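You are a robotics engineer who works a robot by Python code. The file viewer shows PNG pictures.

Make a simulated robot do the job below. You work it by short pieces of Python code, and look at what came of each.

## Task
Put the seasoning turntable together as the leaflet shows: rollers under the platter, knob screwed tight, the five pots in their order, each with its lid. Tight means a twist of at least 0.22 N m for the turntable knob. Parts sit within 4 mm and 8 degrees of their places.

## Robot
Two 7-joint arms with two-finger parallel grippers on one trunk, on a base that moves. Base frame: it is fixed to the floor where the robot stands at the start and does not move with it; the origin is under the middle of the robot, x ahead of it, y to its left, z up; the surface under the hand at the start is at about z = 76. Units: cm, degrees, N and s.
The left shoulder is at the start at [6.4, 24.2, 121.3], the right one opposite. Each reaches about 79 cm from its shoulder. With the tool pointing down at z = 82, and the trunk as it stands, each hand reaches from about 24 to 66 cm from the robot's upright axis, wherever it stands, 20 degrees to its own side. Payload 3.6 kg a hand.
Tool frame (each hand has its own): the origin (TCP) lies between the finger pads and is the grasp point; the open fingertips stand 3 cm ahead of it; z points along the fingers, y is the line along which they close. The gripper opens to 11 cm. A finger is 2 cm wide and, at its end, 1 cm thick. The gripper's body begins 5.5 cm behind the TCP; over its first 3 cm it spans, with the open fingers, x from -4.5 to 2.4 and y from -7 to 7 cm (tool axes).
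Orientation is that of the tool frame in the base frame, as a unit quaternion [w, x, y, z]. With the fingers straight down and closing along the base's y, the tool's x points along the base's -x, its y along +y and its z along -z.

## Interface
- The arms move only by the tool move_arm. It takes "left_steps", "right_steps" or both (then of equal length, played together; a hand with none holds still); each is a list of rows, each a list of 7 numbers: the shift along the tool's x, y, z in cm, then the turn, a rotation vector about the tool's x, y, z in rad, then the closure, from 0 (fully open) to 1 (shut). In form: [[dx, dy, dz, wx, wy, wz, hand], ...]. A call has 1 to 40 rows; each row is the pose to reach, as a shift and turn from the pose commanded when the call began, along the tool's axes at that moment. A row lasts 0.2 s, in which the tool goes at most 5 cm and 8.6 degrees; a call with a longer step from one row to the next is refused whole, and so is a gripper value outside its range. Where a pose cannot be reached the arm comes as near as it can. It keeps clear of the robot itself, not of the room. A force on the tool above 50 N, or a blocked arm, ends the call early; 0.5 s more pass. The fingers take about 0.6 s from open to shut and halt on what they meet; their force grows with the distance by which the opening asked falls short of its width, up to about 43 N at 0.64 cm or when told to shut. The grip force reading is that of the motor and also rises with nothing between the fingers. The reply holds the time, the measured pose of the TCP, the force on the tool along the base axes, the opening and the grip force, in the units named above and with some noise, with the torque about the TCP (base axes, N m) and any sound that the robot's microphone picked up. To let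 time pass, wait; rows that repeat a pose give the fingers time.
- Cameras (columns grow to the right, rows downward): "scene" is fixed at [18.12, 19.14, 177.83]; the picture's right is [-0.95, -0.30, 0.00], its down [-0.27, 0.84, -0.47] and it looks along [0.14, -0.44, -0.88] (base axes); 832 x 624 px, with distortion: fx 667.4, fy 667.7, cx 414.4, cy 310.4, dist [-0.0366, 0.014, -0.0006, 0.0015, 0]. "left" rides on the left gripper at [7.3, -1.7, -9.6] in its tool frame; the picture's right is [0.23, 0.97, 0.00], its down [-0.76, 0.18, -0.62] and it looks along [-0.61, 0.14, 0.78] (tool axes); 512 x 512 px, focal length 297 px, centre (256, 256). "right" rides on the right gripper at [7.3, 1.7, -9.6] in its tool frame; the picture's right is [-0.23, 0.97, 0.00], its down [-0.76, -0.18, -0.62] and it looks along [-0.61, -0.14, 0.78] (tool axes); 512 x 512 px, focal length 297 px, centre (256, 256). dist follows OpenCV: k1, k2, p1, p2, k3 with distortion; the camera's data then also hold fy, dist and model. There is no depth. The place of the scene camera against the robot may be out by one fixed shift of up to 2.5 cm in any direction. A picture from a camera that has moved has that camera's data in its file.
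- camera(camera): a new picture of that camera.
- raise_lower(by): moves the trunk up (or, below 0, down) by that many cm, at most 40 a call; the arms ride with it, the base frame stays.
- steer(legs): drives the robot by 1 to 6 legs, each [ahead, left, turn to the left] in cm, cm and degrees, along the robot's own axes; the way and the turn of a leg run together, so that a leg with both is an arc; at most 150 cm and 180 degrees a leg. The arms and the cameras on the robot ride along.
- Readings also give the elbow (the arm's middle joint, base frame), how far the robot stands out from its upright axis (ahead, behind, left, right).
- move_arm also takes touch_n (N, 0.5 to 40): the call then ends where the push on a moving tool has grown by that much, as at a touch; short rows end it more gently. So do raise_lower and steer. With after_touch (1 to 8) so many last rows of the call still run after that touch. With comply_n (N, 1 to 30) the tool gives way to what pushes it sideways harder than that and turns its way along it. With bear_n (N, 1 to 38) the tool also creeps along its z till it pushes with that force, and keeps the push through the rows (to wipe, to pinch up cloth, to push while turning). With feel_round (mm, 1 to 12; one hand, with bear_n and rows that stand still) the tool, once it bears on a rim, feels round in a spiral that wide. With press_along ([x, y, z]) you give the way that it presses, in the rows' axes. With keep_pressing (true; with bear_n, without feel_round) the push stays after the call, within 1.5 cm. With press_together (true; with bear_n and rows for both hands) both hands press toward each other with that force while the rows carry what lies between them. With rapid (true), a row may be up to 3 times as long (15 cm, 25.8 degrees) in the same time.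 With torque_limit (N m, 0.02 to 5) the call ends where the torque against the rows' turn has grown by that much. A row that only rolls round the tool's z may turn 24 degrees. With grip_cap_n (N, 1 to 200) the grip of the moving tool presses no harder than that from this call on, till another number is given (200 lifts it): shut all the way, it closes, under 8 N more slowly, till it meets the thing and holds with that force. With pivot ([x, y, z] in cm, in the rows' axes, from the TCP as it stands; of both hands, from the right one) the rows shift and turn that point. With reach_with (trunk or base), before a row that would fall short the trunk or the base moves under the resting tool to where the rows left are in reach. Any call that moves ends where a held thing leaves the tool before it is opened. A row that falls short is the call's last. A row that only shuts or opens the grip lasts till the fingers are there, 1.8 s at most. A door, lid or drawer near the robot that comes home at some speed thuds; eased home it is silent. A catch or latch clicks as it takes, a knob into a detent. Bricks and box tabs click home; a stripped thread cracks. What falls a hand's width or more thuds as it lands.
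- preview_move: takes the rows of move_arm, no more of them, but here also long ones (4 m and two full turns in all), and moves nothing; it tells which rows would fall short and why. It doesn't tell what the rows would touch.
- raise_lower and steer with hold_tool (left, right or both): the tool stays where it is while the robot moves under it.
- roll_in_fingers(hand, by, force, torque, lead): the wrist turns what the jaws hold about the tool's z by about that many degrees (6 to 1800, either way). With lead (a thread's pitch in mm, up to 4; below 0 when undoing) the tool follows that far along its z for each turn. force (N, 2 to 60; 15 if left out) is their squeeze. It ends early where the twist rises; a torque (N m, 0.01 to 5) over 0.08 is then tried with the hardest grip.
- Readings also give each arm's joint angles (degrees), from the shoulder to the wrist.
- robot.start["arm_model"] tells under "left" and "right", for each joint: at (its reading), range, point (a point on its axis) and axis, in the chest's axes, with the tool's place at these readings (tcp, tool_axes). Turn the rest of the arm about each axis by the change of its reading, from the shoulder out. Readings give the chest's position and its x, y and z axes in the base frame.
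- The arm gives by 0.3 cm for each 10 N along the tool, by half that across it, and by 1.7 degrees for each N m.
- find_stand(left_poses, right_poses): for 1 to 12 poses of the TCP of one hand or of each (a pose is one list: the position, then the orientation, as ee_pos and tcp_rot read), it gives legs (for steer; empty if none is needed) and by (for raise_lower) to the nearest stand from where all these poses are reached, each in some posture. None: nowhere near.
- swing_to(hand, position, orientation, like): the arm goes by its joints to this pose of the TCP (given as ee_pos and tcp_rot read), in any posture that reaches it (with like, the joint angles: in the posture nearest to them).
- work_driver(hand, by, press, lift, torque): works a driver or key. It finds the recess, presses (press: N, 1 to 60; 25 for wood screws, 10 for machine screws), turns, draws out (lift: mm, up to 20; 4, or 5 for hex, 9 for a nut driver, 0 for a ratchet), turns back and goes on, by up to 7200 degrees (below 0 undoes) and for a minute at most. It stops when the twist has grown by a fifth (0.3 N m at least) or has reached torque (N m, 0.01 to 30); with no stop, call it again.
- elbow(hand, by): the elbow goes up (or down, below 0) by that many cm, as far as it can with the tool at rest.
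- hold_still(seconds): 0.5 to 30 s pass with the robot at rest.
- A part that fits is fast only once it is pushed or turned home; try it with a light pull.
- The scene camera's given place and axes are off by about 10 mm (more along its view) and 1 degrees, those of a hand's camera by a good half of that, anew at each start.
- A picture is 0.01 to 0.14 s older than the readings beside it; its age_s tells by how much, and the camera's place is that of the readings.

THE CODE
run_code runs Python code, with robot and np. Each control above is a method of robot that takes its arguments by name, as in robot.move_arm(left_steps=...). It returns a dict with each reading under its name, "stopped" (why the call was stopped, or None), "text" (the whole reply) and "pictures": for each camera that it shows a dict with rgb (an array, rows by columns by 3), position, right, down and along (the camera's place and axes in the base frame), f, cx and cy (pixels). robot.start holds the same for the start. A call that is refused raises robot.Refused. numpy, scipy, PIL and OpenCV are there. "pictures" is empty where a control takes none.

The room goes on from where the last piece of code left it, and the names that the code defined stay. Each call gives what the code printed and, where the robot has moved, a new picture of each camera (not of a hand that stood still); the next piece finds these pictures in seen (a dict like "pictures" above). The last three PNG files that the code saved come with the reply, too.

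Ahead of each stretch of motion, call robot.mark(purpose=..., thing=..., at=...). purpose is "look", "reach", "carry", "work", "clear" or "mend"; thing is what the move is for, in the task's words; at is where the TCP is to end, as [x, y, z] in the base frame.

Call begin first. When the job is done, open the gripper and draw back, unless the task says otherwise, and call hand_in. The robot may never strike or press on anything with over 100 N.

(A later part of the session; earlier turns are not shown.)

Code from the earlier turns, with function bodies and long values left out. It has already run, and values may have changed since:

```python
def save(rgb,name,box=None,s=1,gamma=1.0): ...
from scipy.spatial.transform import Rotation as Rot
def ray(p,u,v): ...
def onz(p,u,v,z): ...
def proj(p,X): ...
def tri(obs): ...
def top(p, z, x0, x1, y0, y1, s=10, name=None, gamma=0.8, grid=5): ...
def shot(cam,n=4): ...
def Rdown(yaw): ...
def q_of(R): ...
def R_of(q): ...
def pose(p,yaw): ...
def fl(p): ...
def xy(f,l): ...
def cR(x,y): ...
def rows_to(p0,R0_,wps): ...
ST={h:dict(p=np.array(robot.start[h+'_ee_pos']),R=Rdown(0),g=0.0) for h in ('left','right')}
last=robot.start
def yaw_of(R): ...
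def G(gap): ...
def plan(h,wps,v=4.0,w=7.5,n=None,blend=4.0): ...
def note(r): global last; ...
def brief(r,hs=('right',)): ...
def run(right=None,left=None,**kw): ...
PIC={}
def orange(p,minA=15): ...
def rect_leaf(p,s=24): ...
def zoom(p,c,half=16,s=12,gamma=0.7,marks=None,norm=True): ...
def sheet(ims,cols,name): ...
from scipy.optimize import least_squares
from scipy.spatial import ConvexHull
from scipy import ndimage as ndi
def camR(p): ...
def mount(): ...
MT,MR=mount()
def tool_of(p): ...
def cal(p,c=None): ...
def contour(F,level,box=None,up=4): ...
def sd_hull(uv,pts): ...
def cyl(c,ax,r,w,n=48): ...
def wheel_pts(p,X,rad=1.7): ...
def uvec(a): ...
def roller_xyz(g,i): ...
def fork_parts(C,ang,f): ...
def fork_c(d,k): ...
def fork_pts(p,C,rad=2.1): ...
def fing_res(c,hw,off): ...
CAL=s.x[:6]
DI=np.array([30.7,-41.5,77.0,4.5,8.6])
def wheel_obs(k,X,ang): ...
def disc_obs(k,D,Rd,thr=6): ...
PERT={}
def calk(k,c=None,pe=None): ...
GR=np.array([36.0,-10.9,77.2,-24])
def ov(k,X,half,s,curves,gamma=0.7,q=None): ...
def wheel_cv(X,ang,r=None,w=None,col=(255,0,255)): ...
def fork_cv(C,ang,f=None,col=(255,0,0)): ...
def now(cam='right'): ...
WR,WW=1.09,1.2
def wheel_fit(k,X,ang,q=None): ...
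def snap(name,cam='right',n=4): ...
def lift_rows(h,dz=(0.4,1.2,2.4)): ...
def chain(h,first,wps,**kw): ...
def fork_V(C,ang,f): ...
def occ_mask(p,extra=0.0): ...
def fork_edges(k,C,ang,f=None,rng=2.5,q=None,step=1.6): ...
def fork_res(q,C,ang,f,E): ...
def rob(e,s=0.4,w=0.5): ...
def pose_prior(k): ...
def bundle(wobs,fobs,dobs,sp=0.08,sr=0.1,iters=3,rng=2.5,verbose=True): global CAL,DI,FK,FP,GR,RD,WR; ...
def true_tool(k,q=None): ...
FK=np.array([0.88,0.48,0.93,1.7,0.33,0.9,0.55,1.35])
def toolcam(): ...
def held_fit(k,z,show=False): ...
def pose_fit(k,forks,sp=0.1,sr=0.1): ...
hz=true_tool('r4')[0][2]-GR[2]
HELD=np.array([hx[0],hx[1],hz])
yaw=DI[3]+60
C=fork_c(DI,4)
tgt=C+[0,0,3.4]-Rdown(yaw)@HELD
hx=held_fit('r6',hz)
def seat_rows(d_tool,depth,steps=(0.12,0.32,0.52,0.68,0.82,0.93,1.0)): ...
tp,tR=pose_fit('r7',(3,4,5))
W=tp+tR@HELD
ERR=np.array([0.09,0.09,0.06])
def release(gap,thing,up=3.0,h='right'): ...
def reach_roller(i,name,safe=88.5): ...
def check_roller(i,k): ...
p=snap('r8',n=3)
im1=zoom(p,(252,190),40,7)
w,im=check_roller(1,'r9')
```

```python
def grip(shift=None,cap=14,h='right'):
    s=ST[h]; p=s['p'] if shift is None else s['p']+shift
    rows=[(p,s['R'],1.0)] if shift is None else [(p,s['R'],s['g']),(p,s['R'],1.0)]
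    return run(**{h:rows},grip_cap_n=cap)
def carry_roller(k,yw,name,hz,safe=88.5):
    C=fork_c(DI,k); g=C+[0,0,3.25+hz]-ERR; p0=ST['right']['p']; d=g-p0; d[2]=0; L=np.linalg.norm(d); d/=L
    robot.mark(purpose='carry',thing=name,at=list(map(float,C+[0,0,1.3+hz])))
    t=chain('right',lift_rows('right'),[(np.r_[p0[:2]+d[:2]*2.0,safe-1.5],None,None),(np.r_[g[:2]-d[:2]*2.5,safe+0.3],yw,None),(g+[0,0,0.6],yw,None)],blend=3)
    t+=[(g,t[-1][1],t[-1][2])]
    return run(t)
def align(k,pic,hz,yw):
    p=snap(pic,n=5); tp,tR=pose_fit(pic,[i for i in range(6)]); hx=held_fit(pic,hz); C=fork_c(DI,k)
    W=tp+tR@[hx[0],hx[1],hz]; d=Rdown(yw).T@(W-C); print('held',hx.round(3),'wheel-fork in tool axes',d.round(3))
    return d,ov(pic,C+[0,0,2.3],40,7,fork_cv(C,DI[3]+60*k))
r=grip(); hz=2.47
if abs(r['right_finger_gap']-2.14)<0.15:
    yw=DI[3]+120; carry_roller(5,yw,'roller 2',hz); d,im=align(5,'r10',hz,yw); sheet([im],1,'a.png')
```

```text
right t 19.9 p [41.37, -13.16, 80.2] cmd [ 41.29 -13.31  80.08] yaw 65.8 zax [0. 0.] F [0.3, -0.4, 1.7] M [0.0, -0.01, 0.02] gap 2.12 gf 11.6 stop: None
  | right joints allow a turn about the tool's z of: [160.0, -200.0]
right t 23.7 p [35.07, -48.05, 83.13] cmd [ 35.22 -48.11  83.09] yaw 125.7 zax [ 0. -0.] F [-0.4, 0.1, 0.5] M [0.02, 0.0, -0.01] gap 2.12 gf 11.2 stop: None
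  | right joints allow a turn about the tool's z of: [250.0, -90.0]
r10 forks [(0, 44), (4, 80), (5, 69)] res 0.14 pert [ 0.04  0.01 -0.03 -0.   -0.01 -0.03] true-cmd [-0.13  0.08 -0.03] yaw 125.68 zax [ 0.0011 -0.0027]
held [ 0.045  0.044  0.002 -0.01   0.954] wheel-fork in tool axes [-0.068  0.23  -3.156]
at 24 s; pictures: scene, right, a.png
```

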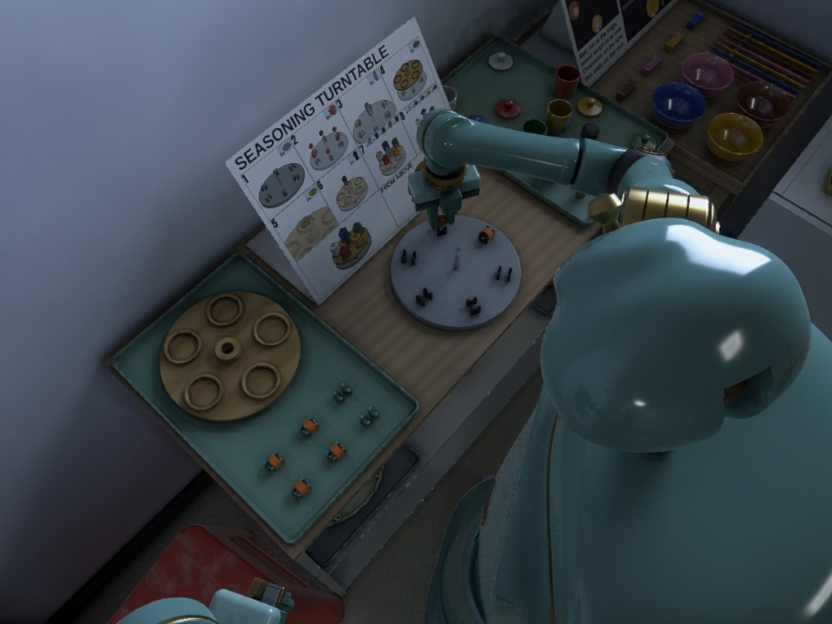

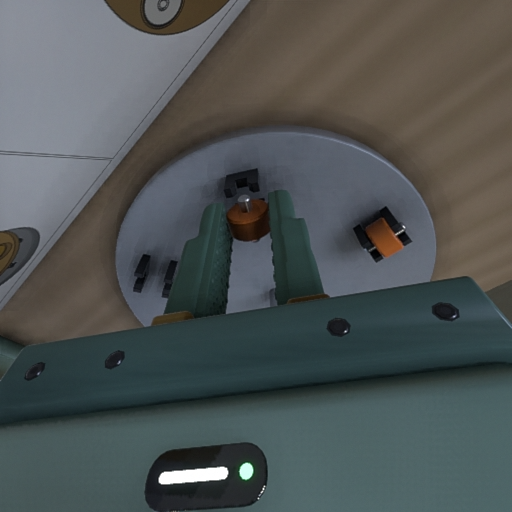

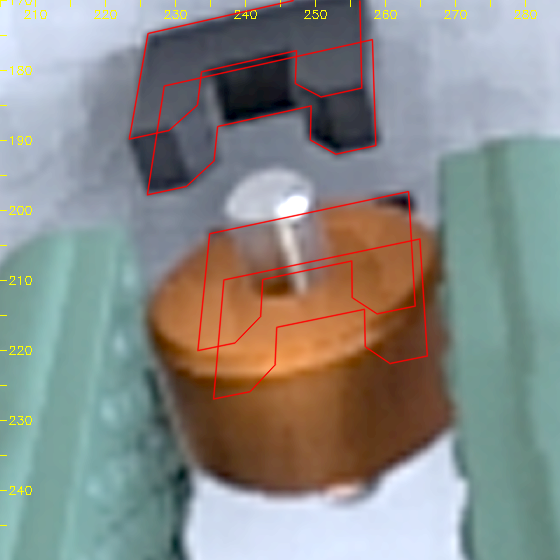

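```python
def held_fit(k,z,show=False):
    p=PIC[k]; q=toolcam(); im=p['rgb'].astype(float); X=np.array([0,0,z]); c=proj(q,X)[0]
    F=im[...,0]-1.45*im[...,2]   # zero at the wheel's rim, whatever the light
    pts=contour(F,0.0); pts=pts[np.hypot(*(pts-c).T)<32]; pts=pts[sd_hull(pts,pts)>-0.7]
    # sharpen on the edge of the blue channel
    out=[]; B=ndi.gaussian_filter(im,(0.5,0.5,0)); hull=ConvexHull(proj(q,cyl(X,[1,0,0],WR,1.1))).equations
    for pt in pts:
        n=hull[(hull[:,:2]@pt+hull[:,2]).argmax(),:2]; s=np.arange(-2.5,2.51,0.25)
        pr=np.stack([ndi.map_coordinates(B[...,j],[pt[1]+s*n[1],pt[0]+s*n[0]],order=1) for j in range(3)],1)
        g=np.linalg.norm(np.gradient(pr,axis=0),axis=1); i=g.argmax()
        if 1<i<len(s)-2:
            lo,hi=max(i-4,0),i+5; w=np.clip(g[lo:hi]-0.6*g[i],0,None); out.append(pt+n*(w@s[lo:hi]/w.sum()))
    pts=np.array(out)
    f=lambda x:sd_hull(proj(q,cyl(np.array([x[0],x[1],z]),[1,x[2],x[3]],WR,x[4])),pts)
    s=least_squares(lambda x:np.r_[rob(f(x)),x[1]/0.01,x[2]/0.01,x[3]/0.02,(x[4]-1.1)/0.1],[0,0,0,0,1.1]); return s.x
print(held_fit('r5',2.52).round(3),held_fit('r6',2.52).round(3),held_fit('r10',2.47).round(3))
def offs(k,pic,hz,yw):
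    tp,tR=true_tool(pic); hx=held_fit(pic,hz); return Rdown(yw).T@(tp+tR@[hx[0],hx[1],hz]-fork_c(DI,k))
d=offs(5,'r10',hz,yw); print(d.round(3))
def seat(d,k,pic,hz,yw):
    r=run(seat_rows(-d[:2],-d[2]-1.27),touch_n=3)
    p=snap(pic,n=4); tp,tR=pose_fit(pic,range(6)); dd=Rdown(yw).T@(tp+tR@[0,0,hz]-fork_c(DI,k)); print('after',dd.round(3))
    return r,dd,zoom(p,(248,215),40,7)
r,dd,im=seat(d,5,'r11',hz,yw); sheet([im],1,'a.png')
```

```text
[ 0.001 -0.012  0.003 -0.008  1.075] [ 0.007 -0.014  0.001 -0.005  1.088] [-0.     0.002 -0.002 -0.009  1.049]
[-0.113  0.187 -3.156]
right t 24.9 p [35.44, -47.98, 82.84] cmd [ 35.44 -47.98  82.84] yaw 125.7 zax [ 0.001 -0.003] F [0.5, 0.1, 0.6] M [0.03, -0.05, 0.02] gap 2.12 gf 11.4 stop: stopped in row 3 (right hand): the force on the tool changed by as much as was asked; the commanded pose now lies on the row's line, as far along as the tool got
  | right joints allow a turn about the tool's z of: [250.0, -90.0] / stopped in row 3 (right hand): the force on the tool changed by as much as was asked; the commanded pose now lies on the row's line, as far along as the tool got
r11 forks [(0, 42), (4, 93), (5, 48)] res 0.16 pert [ 0.09 -0.11  0.04  0.04  0.01 -0.02] true-cmd [ 0.05 -0.06 -0.07] yaw 125.65 zax [ 0.0012 -0.0015]
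after [ 0.123 -0.133 -2.869]
at 25 s; pictures: scene, right, a.png
```

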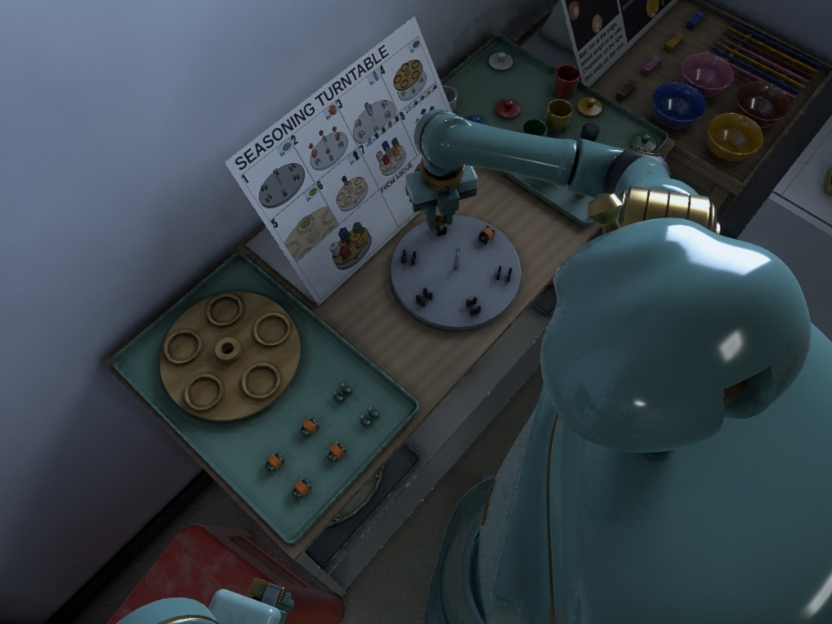

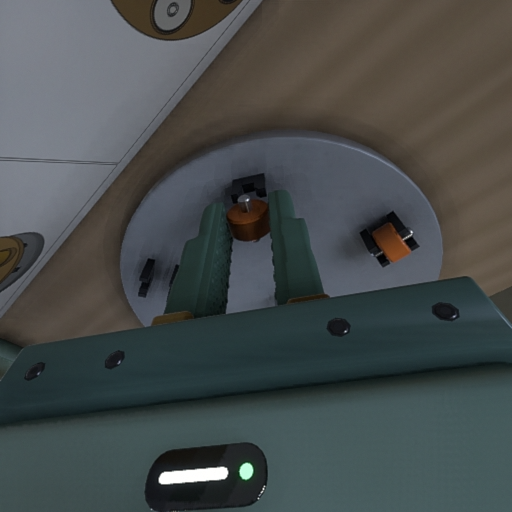

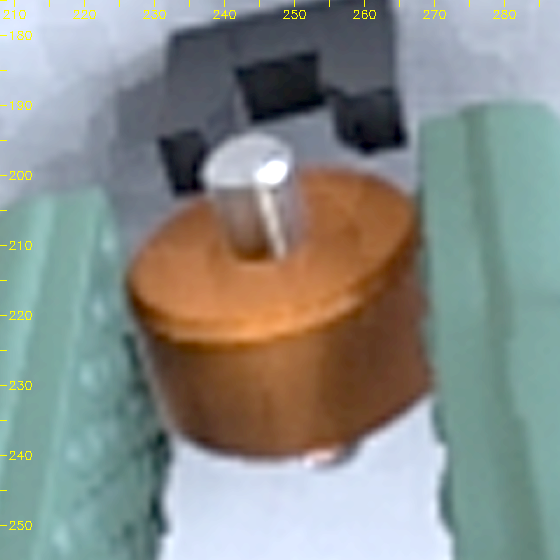

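```python
def run(right=None,left=None,**kw):
    a={}
    for h,t in (('right',right),('left',left)):
        if t is not None: a[h+'_steps']=rows_to(ST[h]['p'],ST[h]['R'],t)
    r=robot.move_arm(**a,**kw); note(r)
    for h,t in (('right',right),('left',left)):
        if t is None: continue
        ST[h]['g']=t[-1][2]; m=np.array(r[h+'_ee_pos'])-ERR
        if r['stopped'] and "row's line" in r['stopped']:
            pts=[ST[h]['p']]+[np.array(x[0]) for x in t]; Rs=[ST[h]['R']]+[x[1] for x in t]; best=None
            for i in range(len(pts)-1):
                e=pts[i+1]-pts[i]; a_=np.clip((m-pts[i])@e/max(e@e,1e-9),0,1); c=pts[i]+a_*e; dd=np.linalg.norm(c-m)
                if best is None or dd<best[0]: best=(dd,c,Rs[i+1])
            ST[h]['p'],ST[h]['R']=best[1],best[2]
        elif r['stopped'] or kw.get('comply_n') or kw.get('feel_round'):
            ST[h]['p']=m; ST[h]['R']=R_of(r[h+'_tcp_rot'])
        elif kw.get('bear_n'):
            ST[h]['p']=np.r_[np.array(t[-1][0])[:2],m[2]]; ST[h]['R']=t[-1][1]
        else: ST[h]['p']=np.array(t[-1][0]); ST[h]['R']=t[-1][1]
    brief(r,[h for h,t in (('right',right),('left',left)) if t is not None])
    return r
ST['right']['p']=np.array([35.44,-48.09,82.76]); ERR=np.array([0.04,0.045,0.02])
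hx=held_fit('r11',hz); print(hx.round(3))
C=fork_c(DI,5); g=C+[0,0,1.28]-Rdown(yw)@[hx[0],0,hz]-ERR; print(g,Rdown(yw).T@(g-ST['right']['p']))
robot.mark(purpose='mend',thing='roller 2',at=list(map(float,g)))
s=ST['right']; z0=s['p'][2]
rows=[(np.r_[g[:2],z],s['R'],s['g']) for z in (z0+0.15,z0+0.1,z0-0.1,z0-0.4,z0-0.75,z0-1.1,g[2]+0.2,g[2])]
r=run(rows,touch_n=3)
p=snap('r12',n=4); tp,tR=pose_fit('r12',range(6)); print('after',(Rdown(yw).T@(tp+tR@[hx[0],0,hz]-C)).round(3)); sheet([zoom(p,(248,215),40,7)],1,'a.png')
```

```text
[-0.005  0.002 -0.001 -0.009  1.035]
[ 35.27400241 -48.07254394  81.15748563] [-0.11120236  0.12447469  1.60251437]
right t 27.2 p [35.54, -48.05, 81.34] cmd [ 35.27 -48.07  81.32] yaw 125.7 zax [ 0. -0.] F [-0.8, 0.8, 0.6] M [0.0, -0.04, 0.04] gap 2.12 gf 11.1 stop: stopped in row 8 (right hand): the force on the tool changed by as much as was asked; the commanded pose now lies on the row's line, as far along as the tool got
  | right joints allow a turn about the tool's z of: [360.0, -80.0] / stopped in row 8 (right hand): the force on the tool changed by as much as was asked; the commanded pose now lies on the row's line, as far along as the tool got
r12 forks [(0, 46), (4, 100), (5, 46)] res 0.15 pert [ 0.1  -0.08  0.02  0.02  0.03 -0.05] true-cmd [ 0.11 -0.   -0.11] yaw 125.68 zax [ 0.001  -0.0024]
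after [ 0.087 -0.029 -1.315]
at 27 s; pictures: scene, right, a.png
```

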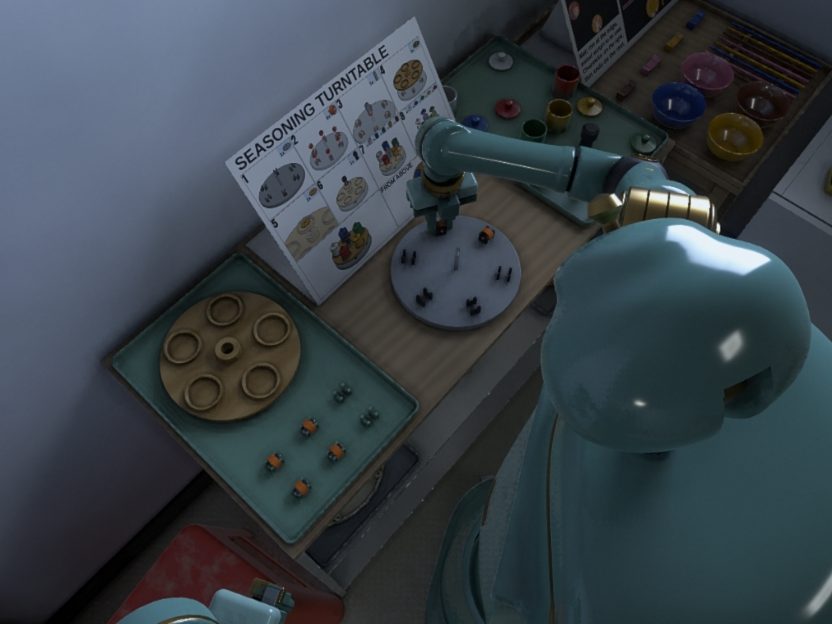

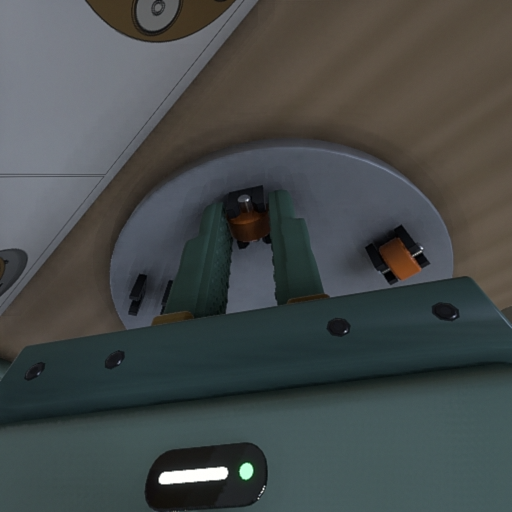

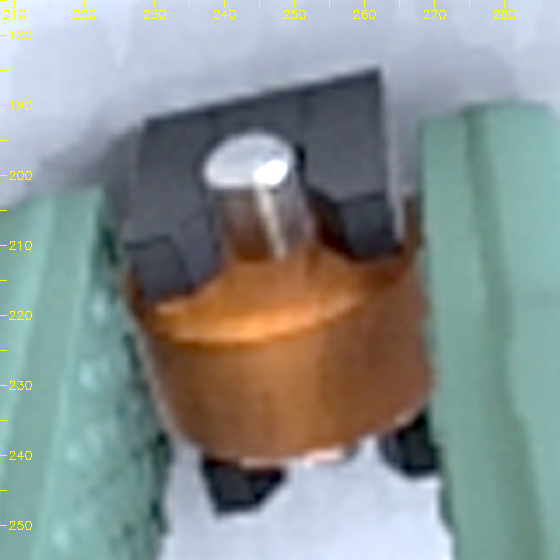

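```python
ERR=np.array([0.07,0.05,0.0])
release(3.8,'roller 2'); p=snap('r13',n=3); im1=zoom(p,(252,190),40,7)
reach_roller(2,'roller 3'); w,im=check_roller(2,'r14'); print(last['right_elbow'],last['right_joint angles'])
sheet([im1,im],2,'a.png')
```

```text
right t 28.7 p [35.44, -47.99, 84.36] cmd [ 35.27 -48.07  84.32] yaw 125.7 zax [ 0.001 -0.003] F [-0.3, -0.7, -0.8] M [0.0, 0.01, -0.01] gap 3.85 gf 0.0 stop: None
  | right joints allow a turn about the tool's z of: [250.0, -90.0]
right t 32.4 p [38.92, -3.85, 80.26] cmd [38.9  -3.97 80.14] yaw 66.1 zax [0.003 0.002] F [0.0, -0.8, -0.1] M [0.0, 0.01, -0.01] gap 3.85 gf 0.0 stop: None
  | right joints allow a turn about the tool's z of: [140.0, -210.0]
roller 2 in tool [-0.006 -0.122  2.606] true-cmd [-0.01  0.12  0.06]
[23.58, -28.51, 95.63] [38.5, 12.4, -59.8, 96.9, 78.8, -127.1, 41.0]
at 32 s; pictures: scene, right, a.png
```

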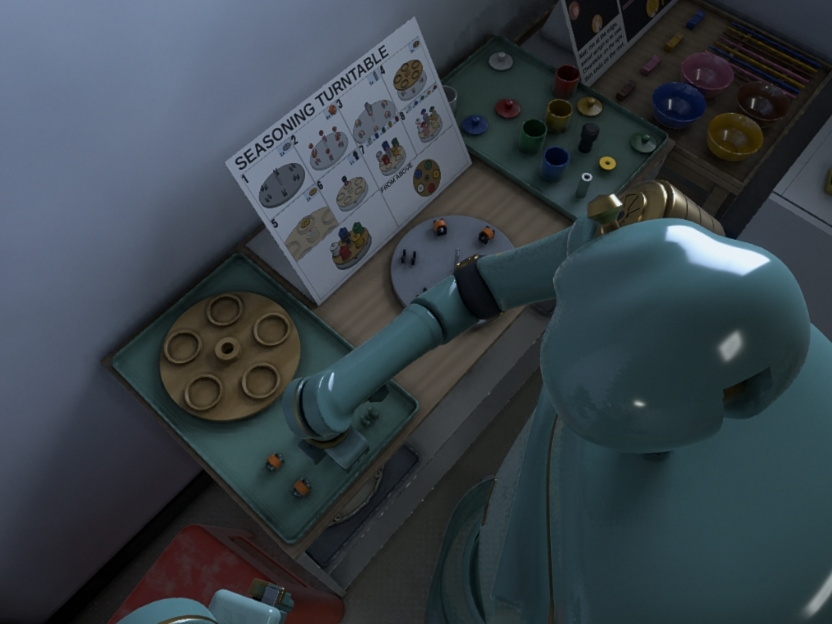

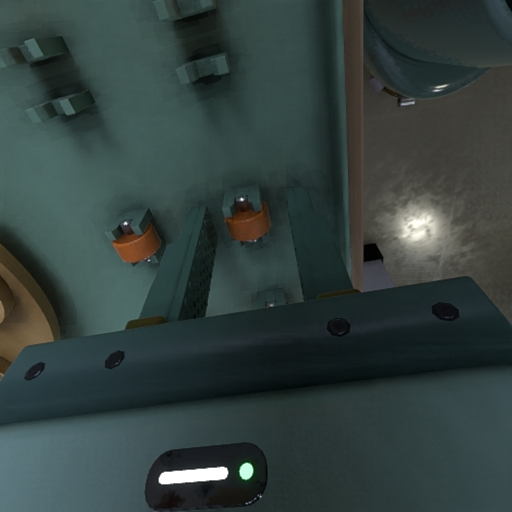

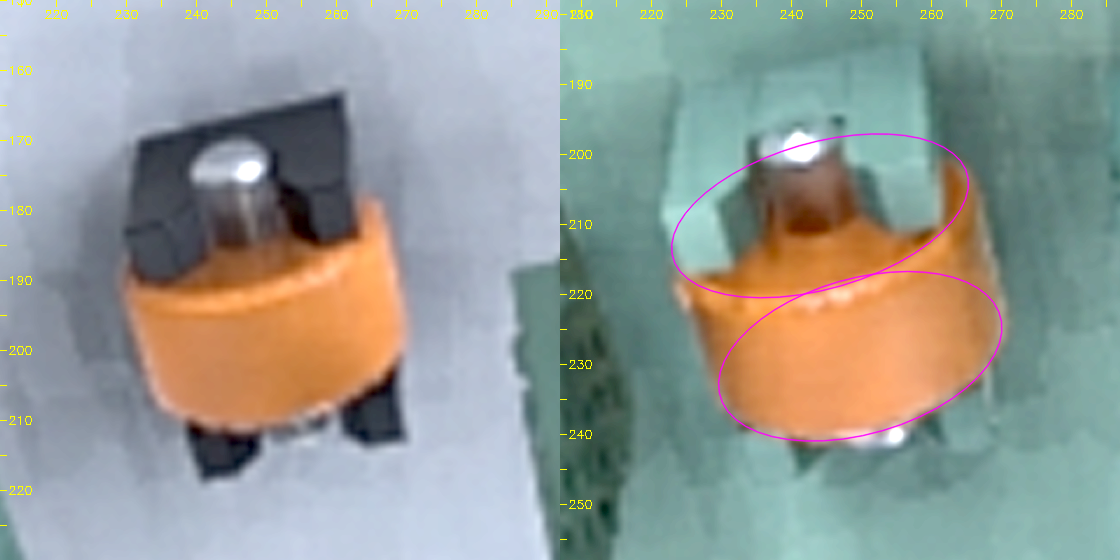

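```python
def carry_roller(k,yw,name,hz,safe=88.5):
    C=fork_c(DI,k); g=C+[0,0,3.3+hz]-ERR; p0=ST['right']['p']; d=g-p0; d[2]=0; L=np.linalg.norm(d); d/=L
    robot.mark(purpose='carry',thing=name,at=list(map(float,C+[0,0,1.3+hz])))
    t=chain('right',lift_rows('right'),[(np.r_[p0[:2]+d[:2]*2.0,min(safe,87)],None,None),(np.r_[g[:2]-d[:2]*1.5,safe+0.3],yw,None),(g+[0,0,1.3],yw,None)],blend=3)
    t+=[(g+[0,0,z],t[-1][1],t[-1][2]) for z in (0.5,0.15,0)]
    return run(t)
def align(k,pic,hz,yw):
    p=snap(pic,n=5); tp,tR=pose_fit(pic,range(6)); hx=held_fit(pic,hz); C=fork_c(DI,k)
    d=Rdown(yw).T@(tp+tR@[hx[0],0,hz]-C); da=Rdown(yw).T@(ST['right']['p']+ERR+Rdown(yw)@[hx[0],0,hz]-C)
    print('held',hx.round(3),'wheel-fork seen',d.round(3),'by command',da.round(3))
    return d,da,ov(pic,C+[0,0,2.3],40,7,fork_cv(C,DI[3]+60*k))
r=grip(ST['right']['R']@[0,-0.07,0]); hz=2.54
if abs(r['right_finger_gap']-2.14)<0.15:
    yw=DI[3]; carry_roller(0,yw,'roller 3',hz,87.5); d,da,im=align(0,'r15',hz,yw); sheet([im],1,'a.png')
```

```text
right t 34.3 p [39.0, -3.95, 80.13] cmd [38.97 -4.   80.14] yaw 66.1 zax [0. 0.] F [1.1, 0.1, 1.0] M [0.01, -0.05, -0.02] gap 2.11 gf 12.1 stop: None
  | right joints allow a turn about the tool's z of: [140.0, -210.0]
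right t 38.2 p [38.8, -40.19, 83.22] cmd [ 38.74 -40.31  83.27] yaw 6.0 zax [ 0.    -0.004] F [0.7, 0.6, -0.2] M [0.05, 0.01, 0.0] gap 2.11 gf 11.7 stop: None
  | right joints allow a turn about the tool's z of: [110.0, -220.0]
r15 forks [(0, 64), (1, 153), (5, 79)] res 0.20 pert [ 0.07 -0.12  0.18 -0.05  0.01 -0.1 ] true-cmd [ 0.11  0.06 -0.11] yaw 5.77 zax [-0.0007 -0.0035]
held [-0.    -0.003 -0.003 -0.004  1.048] wheel-fork seen [-0.039  0.002 -3.188] by command [-0.  -0.  -3.3]
at 38 s; pictures: scene, right, a.png
```

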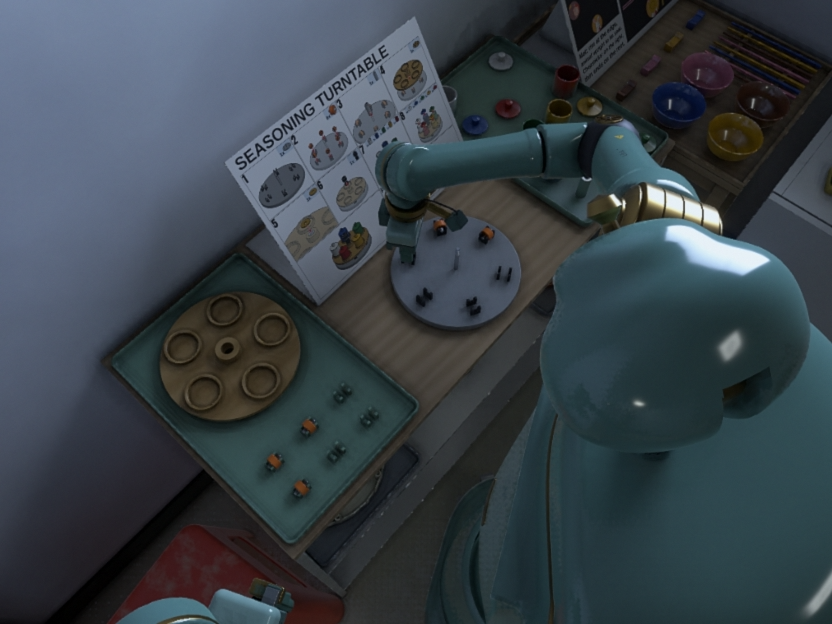

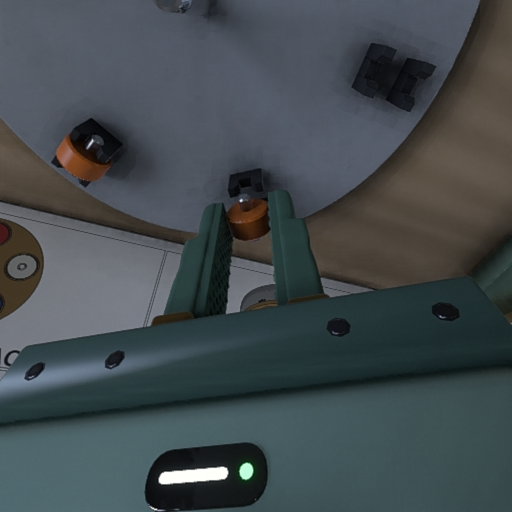

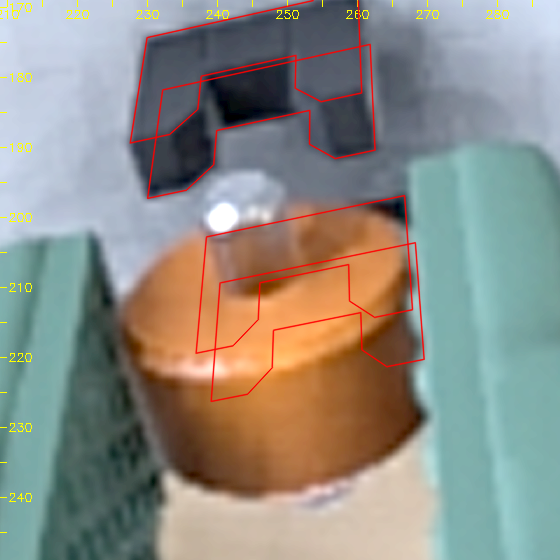

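```python
def seat(d,da,k,pic,hz,yw):
    e=0.5*(d+da)
    r=run(seat_rows(-e[:2],-e[2]-1.28),touch_n=3)
    p=snap(pic,n=4); tp,tR=pose_fit(pic,range(6)); hx=held_fit('r%d'%(int(pic[1:])-1),hz); dd=Rdown(yw).T@(tp+tR@[hx[0],0,hz]-fork_c(DI,k)); print('after',dd.round(3))
    return r,dd,zoom(p,(248,215),40,7)
r,dd,im=seat(d,da,0,'r16',hz,yw); ims=[im]
if -dd[2]<1.5:
    release(3.8,'roller 3'); p=snap('r17',n=3); ims.append(zoom(p,(252,190),40,7))
    reach_roller(3,'roller 4',safe=87.5); w,im=check_roller(3,'r18'); ims.append(im); print(last['right_elbow'],last['right_joint angles'])
sheet(ims,2,'a.png')
```

```text
right t 40.0 p [38.75, -40.3, 81.43] cmd [ 38.72 -40.31  81.3 ] yaw 6.0 zax [ 0.    -0.004] F [-0.6, 0.0, 1.5] M [0.01, 0.0, -0.05] gap 2.11 gf 11.8 stop: None
  | right joints allow a turn about the tool's z of: [120.0, -220.0]
r16 forks [(0, 41), (1, 197), (5, 85)] res 0.26 pert [ 0.07 -0.07  0.02 -0.01 -0.05 -0.05] true-cmd [ 0.02  0.02 -0.04] yaw 5.77 zax [ 0.0006 -0.003 ]
after [ 0.068 -0.036 -1.293]
right t 41.4 p [38.74, -40.16, 84.22] cmd [ 38.72 -40.31  84.3 ] yaw 6.0 zax [ 0.    -0.004] F [1.0, 0.4, -0.4] M [0.01, -0.01, 0.02] gap 3.82 gf 0.1 stop: None
  | right joints allow a turn about the tool's z of: [110.0, -220.0]
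right t 44.9 p [44.4, -6.37, 80.11] cmd [44.38 -6.42 80.14] yaw 66.1 zax [ 0.001 -0.002] F [-0.4, 0.2, -0.5] M [0.02, 0.0, 0.03] gap 3.82 gf 0.0 stop: None
  | right joints allow a turn about the tool's z of: [160.0, -200.0]
roller 3 in tool [0.018 0.038 2.544] true-cmd [ 0.02  0.05 -0.05]
[25.55, -28.09, 96.72] [41.3, 11.2, -53.4, 87.3, 76.8, -124.0, 29.1]
at 45 s; pictures: scene, right, a.png
```

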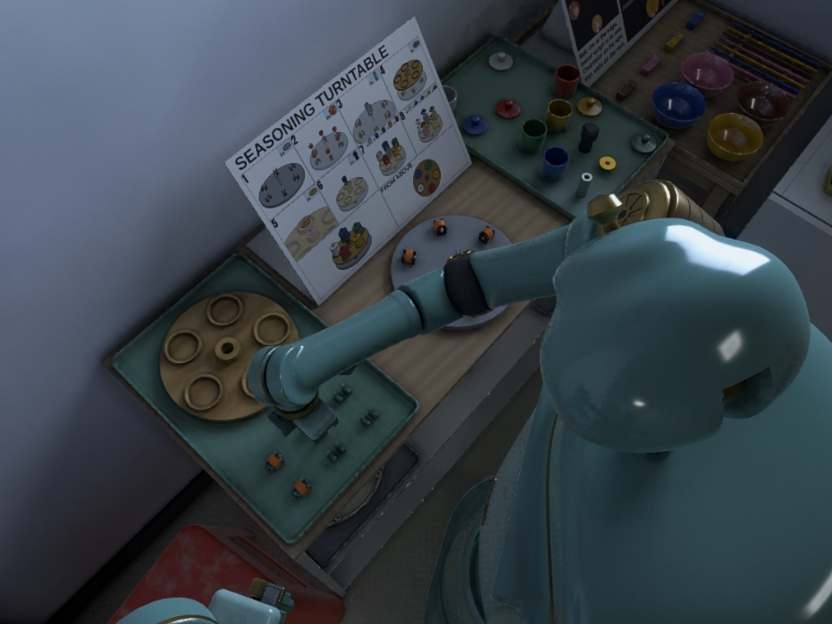

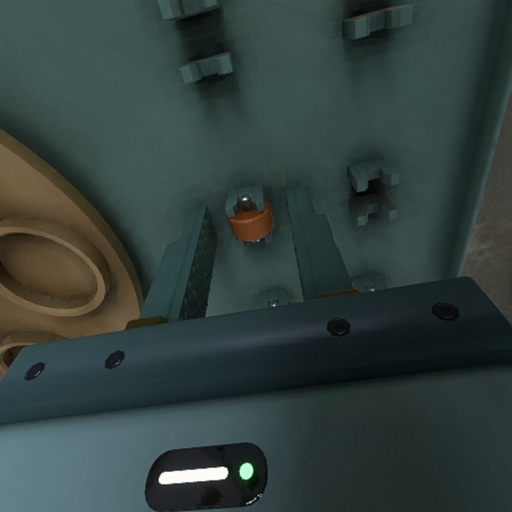

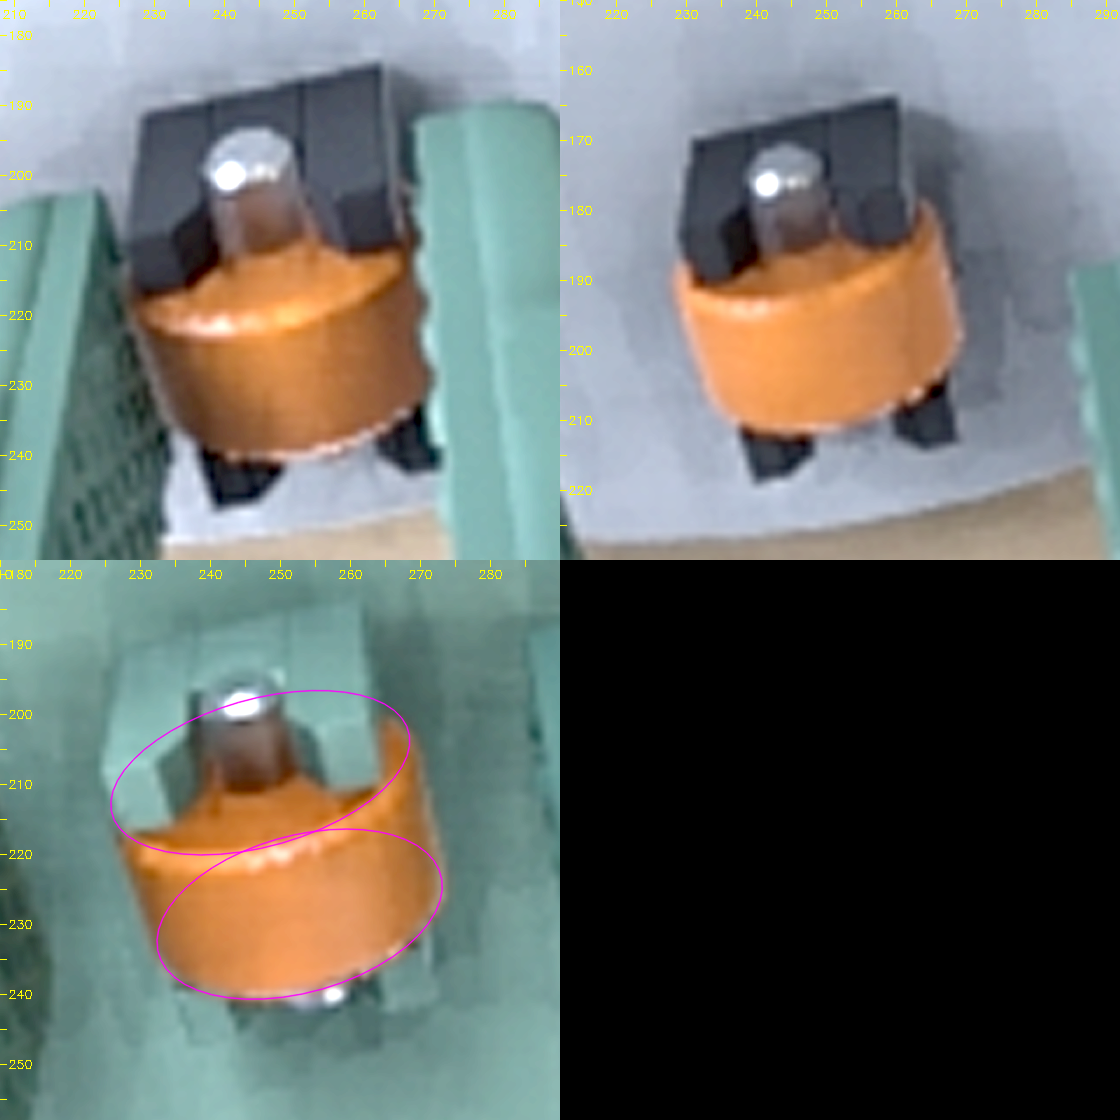

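```python
r=grip(); hz=2.52
if abs(r['right_finger_gap']-2.14)<0.15:
    yw=DI[3]; carry_roller(3,yw,'roller 4',hz,87.5); d,da,im=align(3,'r19',hz,yw); ims=[im]
    if np.abs(d[:2]).max()<0.13:
        r,dd,im=seat(d,da,3,'r20',hz,yw); ims.append(im)
    sheet(ims,2,'a.png')
```

```text
right t 46.4 p [44.44, -6.39, 80.11] cmd [44.38 -6.42 80.14] yaw 66.1 zax [-0.001 -0.003] F [-0.9, 0.1, 0.0] M [0.01, 0.03, -0.01] gap 2.16 gf 11.6 stop: None
  | right joints allow a turn about the tool's z of: [160.0, -200.0]
right t 50.6 p [21.83, -41.98, 83.3] cmd [ 21.79 -42.02  83.25] yaw 5.5 zax [ 0.004 -0.002] F [0.2, 0.2, 0.9] M [-0.01, 0.01, -0.01] gap 2.16 gf 11.5 stop: None
  | right joints allow a turn about the tool's z of: [110.0, -340.0]
r19 forks [(2, 105), (3, 61), (4, 25)] res 0.17 pert [ 0.07 -0.06 -0.02  0.03 -0.04 -0.01] true-cmd [-0.03  0.03 -0.07] yaw 5.56 zax [0.0039 0.0001]
held [-0.04  -0.002 -0.002 -0.007  1.052] wheel-fork seen [ 0.049 -0.011 -3.233] by command [-0.04  0.   -3.3 ]
right t 52.4 p [21.78, -41.94, 81.76] cmd [ 21.8  -42.02  81.76] yaw 5.5 zax [ 0.004 -0.002] F [-0.6, -0.2, -0.2] M [-0.03, 0.02, 0.04] gap 2.16 gf 11.7 stop: stopped in row 6 (right hand): the force on the tool changed by as much as was asked; the commanded pose now lies on the row's line, as far along as the tool got
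  | right joints allow a turn about the tool's z of: [110.0, -340.0] / stopped in row 6 (right hand): the force on the tool changed by as much as was asked; the commanded pose now lies on the row's line, as far along as the tool got
r20 forks [(2, 114), (3, 49), (4, 27)] res 0.13 pert [ 0.1  -0.03 -0.02  0.   -0.   -0.01] true-cmd [-0.02  0.13 -0.02] yaw 5.51 zax [ 0.0008 -0.0013]
after [ 0.036  0.089 -1.79 ]
at 52 s; pictures: scene, right, a.png
```

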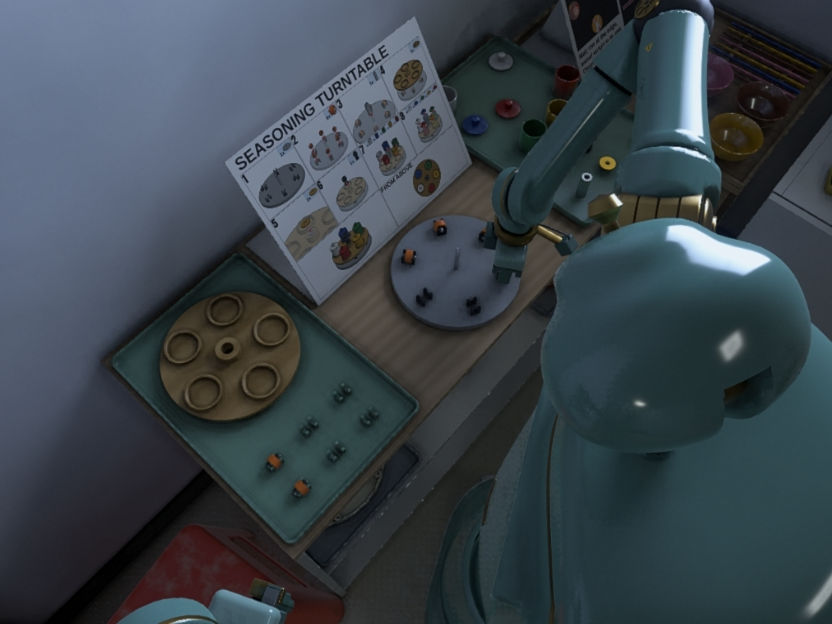

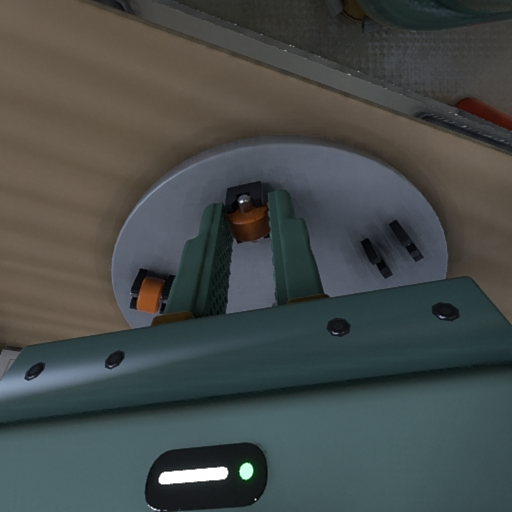

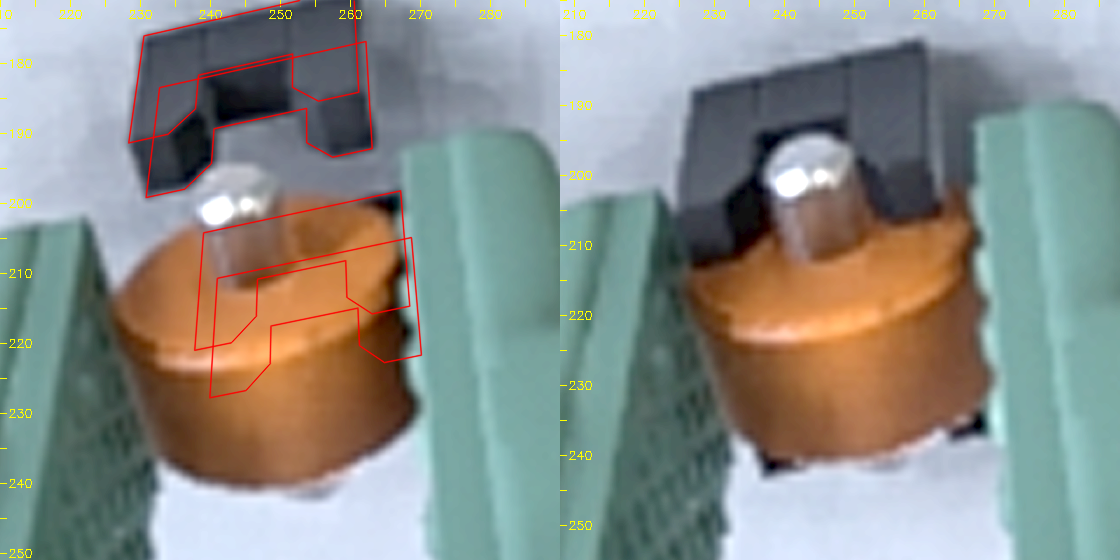

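```python
def finish(dd,k,pic,hz,yw,hx0):
    r=run(seat_rows([-0.5*dd[0],-dd[1]],-dd[2]-1.28,steps=(0.1,0.4,0.75,1.0)),touch_n=4)
    p=snap(pic,n=4); tp,tR=pose_fit(pic,range(6)); dd=Rdown(yw).T@(tp+tR@[hx0,0,hz]-fork_c(DI,k)); print('after',dd.round(3))
    return dd,zoom(p,(248,215),40,7)
dd,im=finish(dd,3,'r21',hz,yw,-0.04); ims=[im]
if -dd[2]<1.48:
    release(3.8,'roller 4'); p=snap('r22',n=3); ims.append(zoom(p,(252,190),40,7))
    reach_roller(4,'roller 5',safe=87.5); w,im=check_roller(4,'r23'); ims.append(im); print(last['right_elbow'],last['right_joint angles'])
sheet(ims,2,'a.png')
```

```text
right t 53.5 p [21.93, -42.03, 81.37] cmd [ 21.82 -42.1   81.25] yaw 5.5 zax [ 0.002 -0.002] F [-0.4, 0.8, 0.5] M [0.03, 0.06, -0.01] gap 2.16 gf 11.7 stop: None
  | right joints allow a turn about the tool's z of: [110.0, -340.0]
r21 forks [(2, 137), (3, 49), (4, 28)] res 0.16 pert [ 0.13 -0.13  0.02  0.03 -0.03  0.08] true-cmd [0.06 0.11 0.01] yaw 5.55 zax [ 0.0013 -0.0005]
after [-0.058 -0.026 -1.312]
right t 54.9 p [21.96, -42.03, 84.35] cmd [ 21.82 -42.1   84.25] yaw 5.5 zax [ 0.004 -0.002] F [0.1, -0.5, 0.2] M [0.01, 0.02, 0.03] gap 3.83 gf 0.0 stop: None
  | right joints allow a turn about the tool's z of: [110.0, -340.0]
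right t 58.8 p [41.97, 2.94, 80.17] cmd [41.97  2.88 80.14] yaw 66.0 zax [-0.    -0.007] F [0.2, 0.2, -0.2] M [0.01, -0.04, -0.01] gap 3.83 gf 0.0 stop: None
  | right joints allow a turn about the tool's z of: [130.0, -210.0]
roller 4 in tool [-0.018  0.042  2.568] true-cmd [-0.02  0.09 -0.02]
[26.63, -21.5, 97.64] [44.8, -0.4, -61.8, 78.9, 74.5, -121.5, 36.7]
at 59 s; pictures: scene, right, a.png
```

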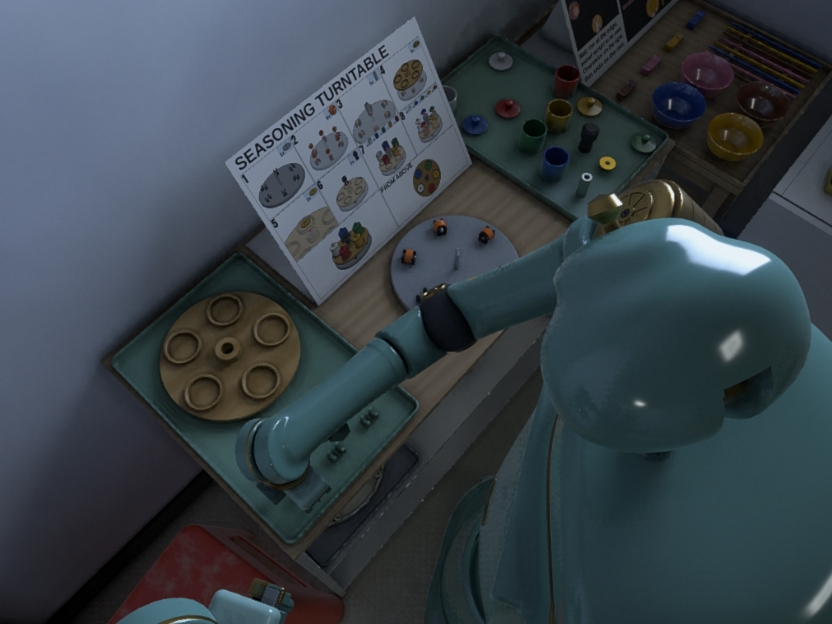

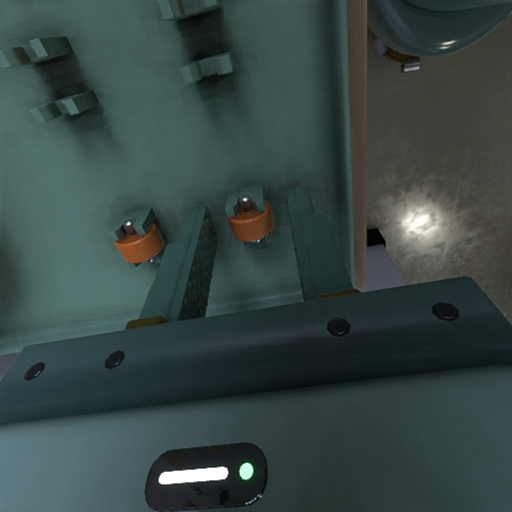

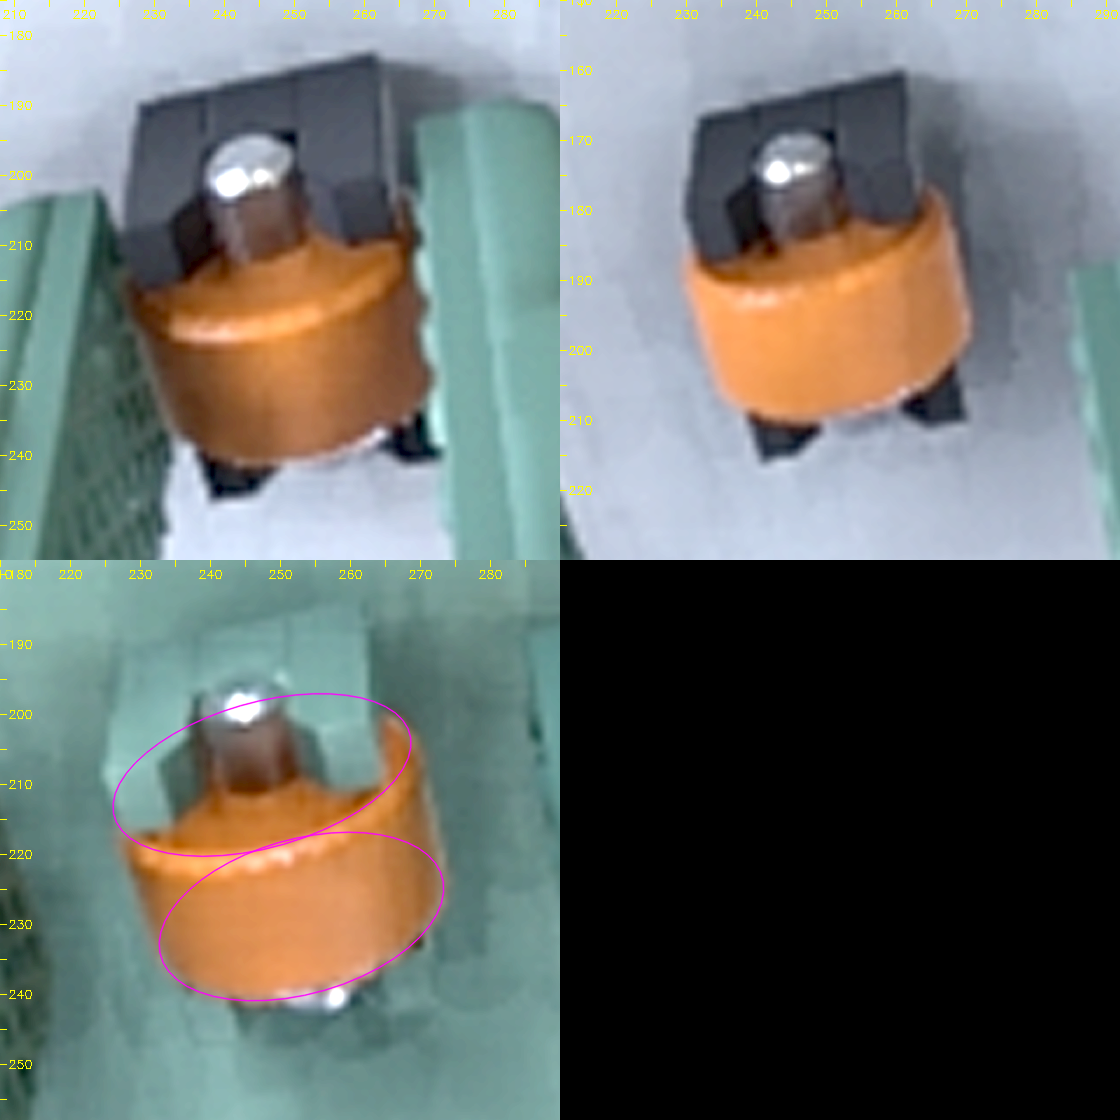

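```python
def seat(d,da,k,pic,hz,yw):
    e=0.5*(d+da)
    r=run(seat_rows(-e[:2],-e[2]-1.28),touch_n=4.5)
    p=snap(pic,n=4); tp,tR=pose_fit(pic,range(6)); hx=held_fit('r%d'%(int(pic[1:])-1),hz); dd=Rdown(yw).T@(tp+tR@[hx[0],0,hz]-fork_c(DI,k)); print('after',dd.round(3))
    return r,dd,zoom(p,(248,215),40,7)
def pv(wps,h='right'):
    print(robot.preview_move(**{h+'_steps':rows_to(ST[h]['p'],ST[h]['R'],[(p,Rdown(y) if np.isscalar(y) else y,ST[h]['g']) for p,y in wps])})['text'])
ERR=np.array([0.05,0.06,-0.02])
pv([([41,1,87],66),([26,-33,87.5],125.8),([25.3,-34.2,81.2],125.8)])
r=grip(); hz=2.53
if abs(r['right_finger_gap']-2.14)<0.15:
    yw=DI[3]+120; carry_roller(2,yw,'roller 5',hz,87); d,da,im=align(2,'r24',hz,yw); ims=[im]
    if np.abs(d[:2]).max()<0.13:
        r,dd,im=seat(d,da,2,'r25',hz,yw); ims.append(im)
    sheet(ims,2,'a.png')
```

```text
every row is in reach
right t 60.5 p [41.96, 2.92, 80.17] cmd [41.97  2.88 80.14] yaw 65.9 zax [ 0.006 -0.006] F [-0.1, 0.7, 0.1] M [-0.04, 0.03, 0.01] gap 2.14 gf 11.1 stop: None
  | right joints allow a turn about the tool's z of: [130.0, -210.0]
right t 64.4 p [25.44, -34.2, 83.4] cmd [ 25.31 -34.27  83.28] yaw 125.6 zax [ 0. -0.] F [0.5, -0.8, 0.0] M [0.02, 0.02, -0.01] gap 2.14 gf 11.8 stop: None
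  | right joints allow a turn about the tool's z of: [220.0, -120.0]
r24 forks [(1, 132), (2, 56), (3, 83)] res 0.20 pert [ 0.04 -0.06  0.03  0.02 -0.   -0.02] true-cmd [ 0.13 -0.05 -0.01] yaw 125.52 zax [0.0003 0.0018]
held [ 0.002 -0.003 -0.003 -0.005  1.068] wheel-fork seen [ 0.136  0.001 -3.307] by command [ 0.002  0.    -3.3  ]
at 64 s; pictures: scene, right, a.png
```

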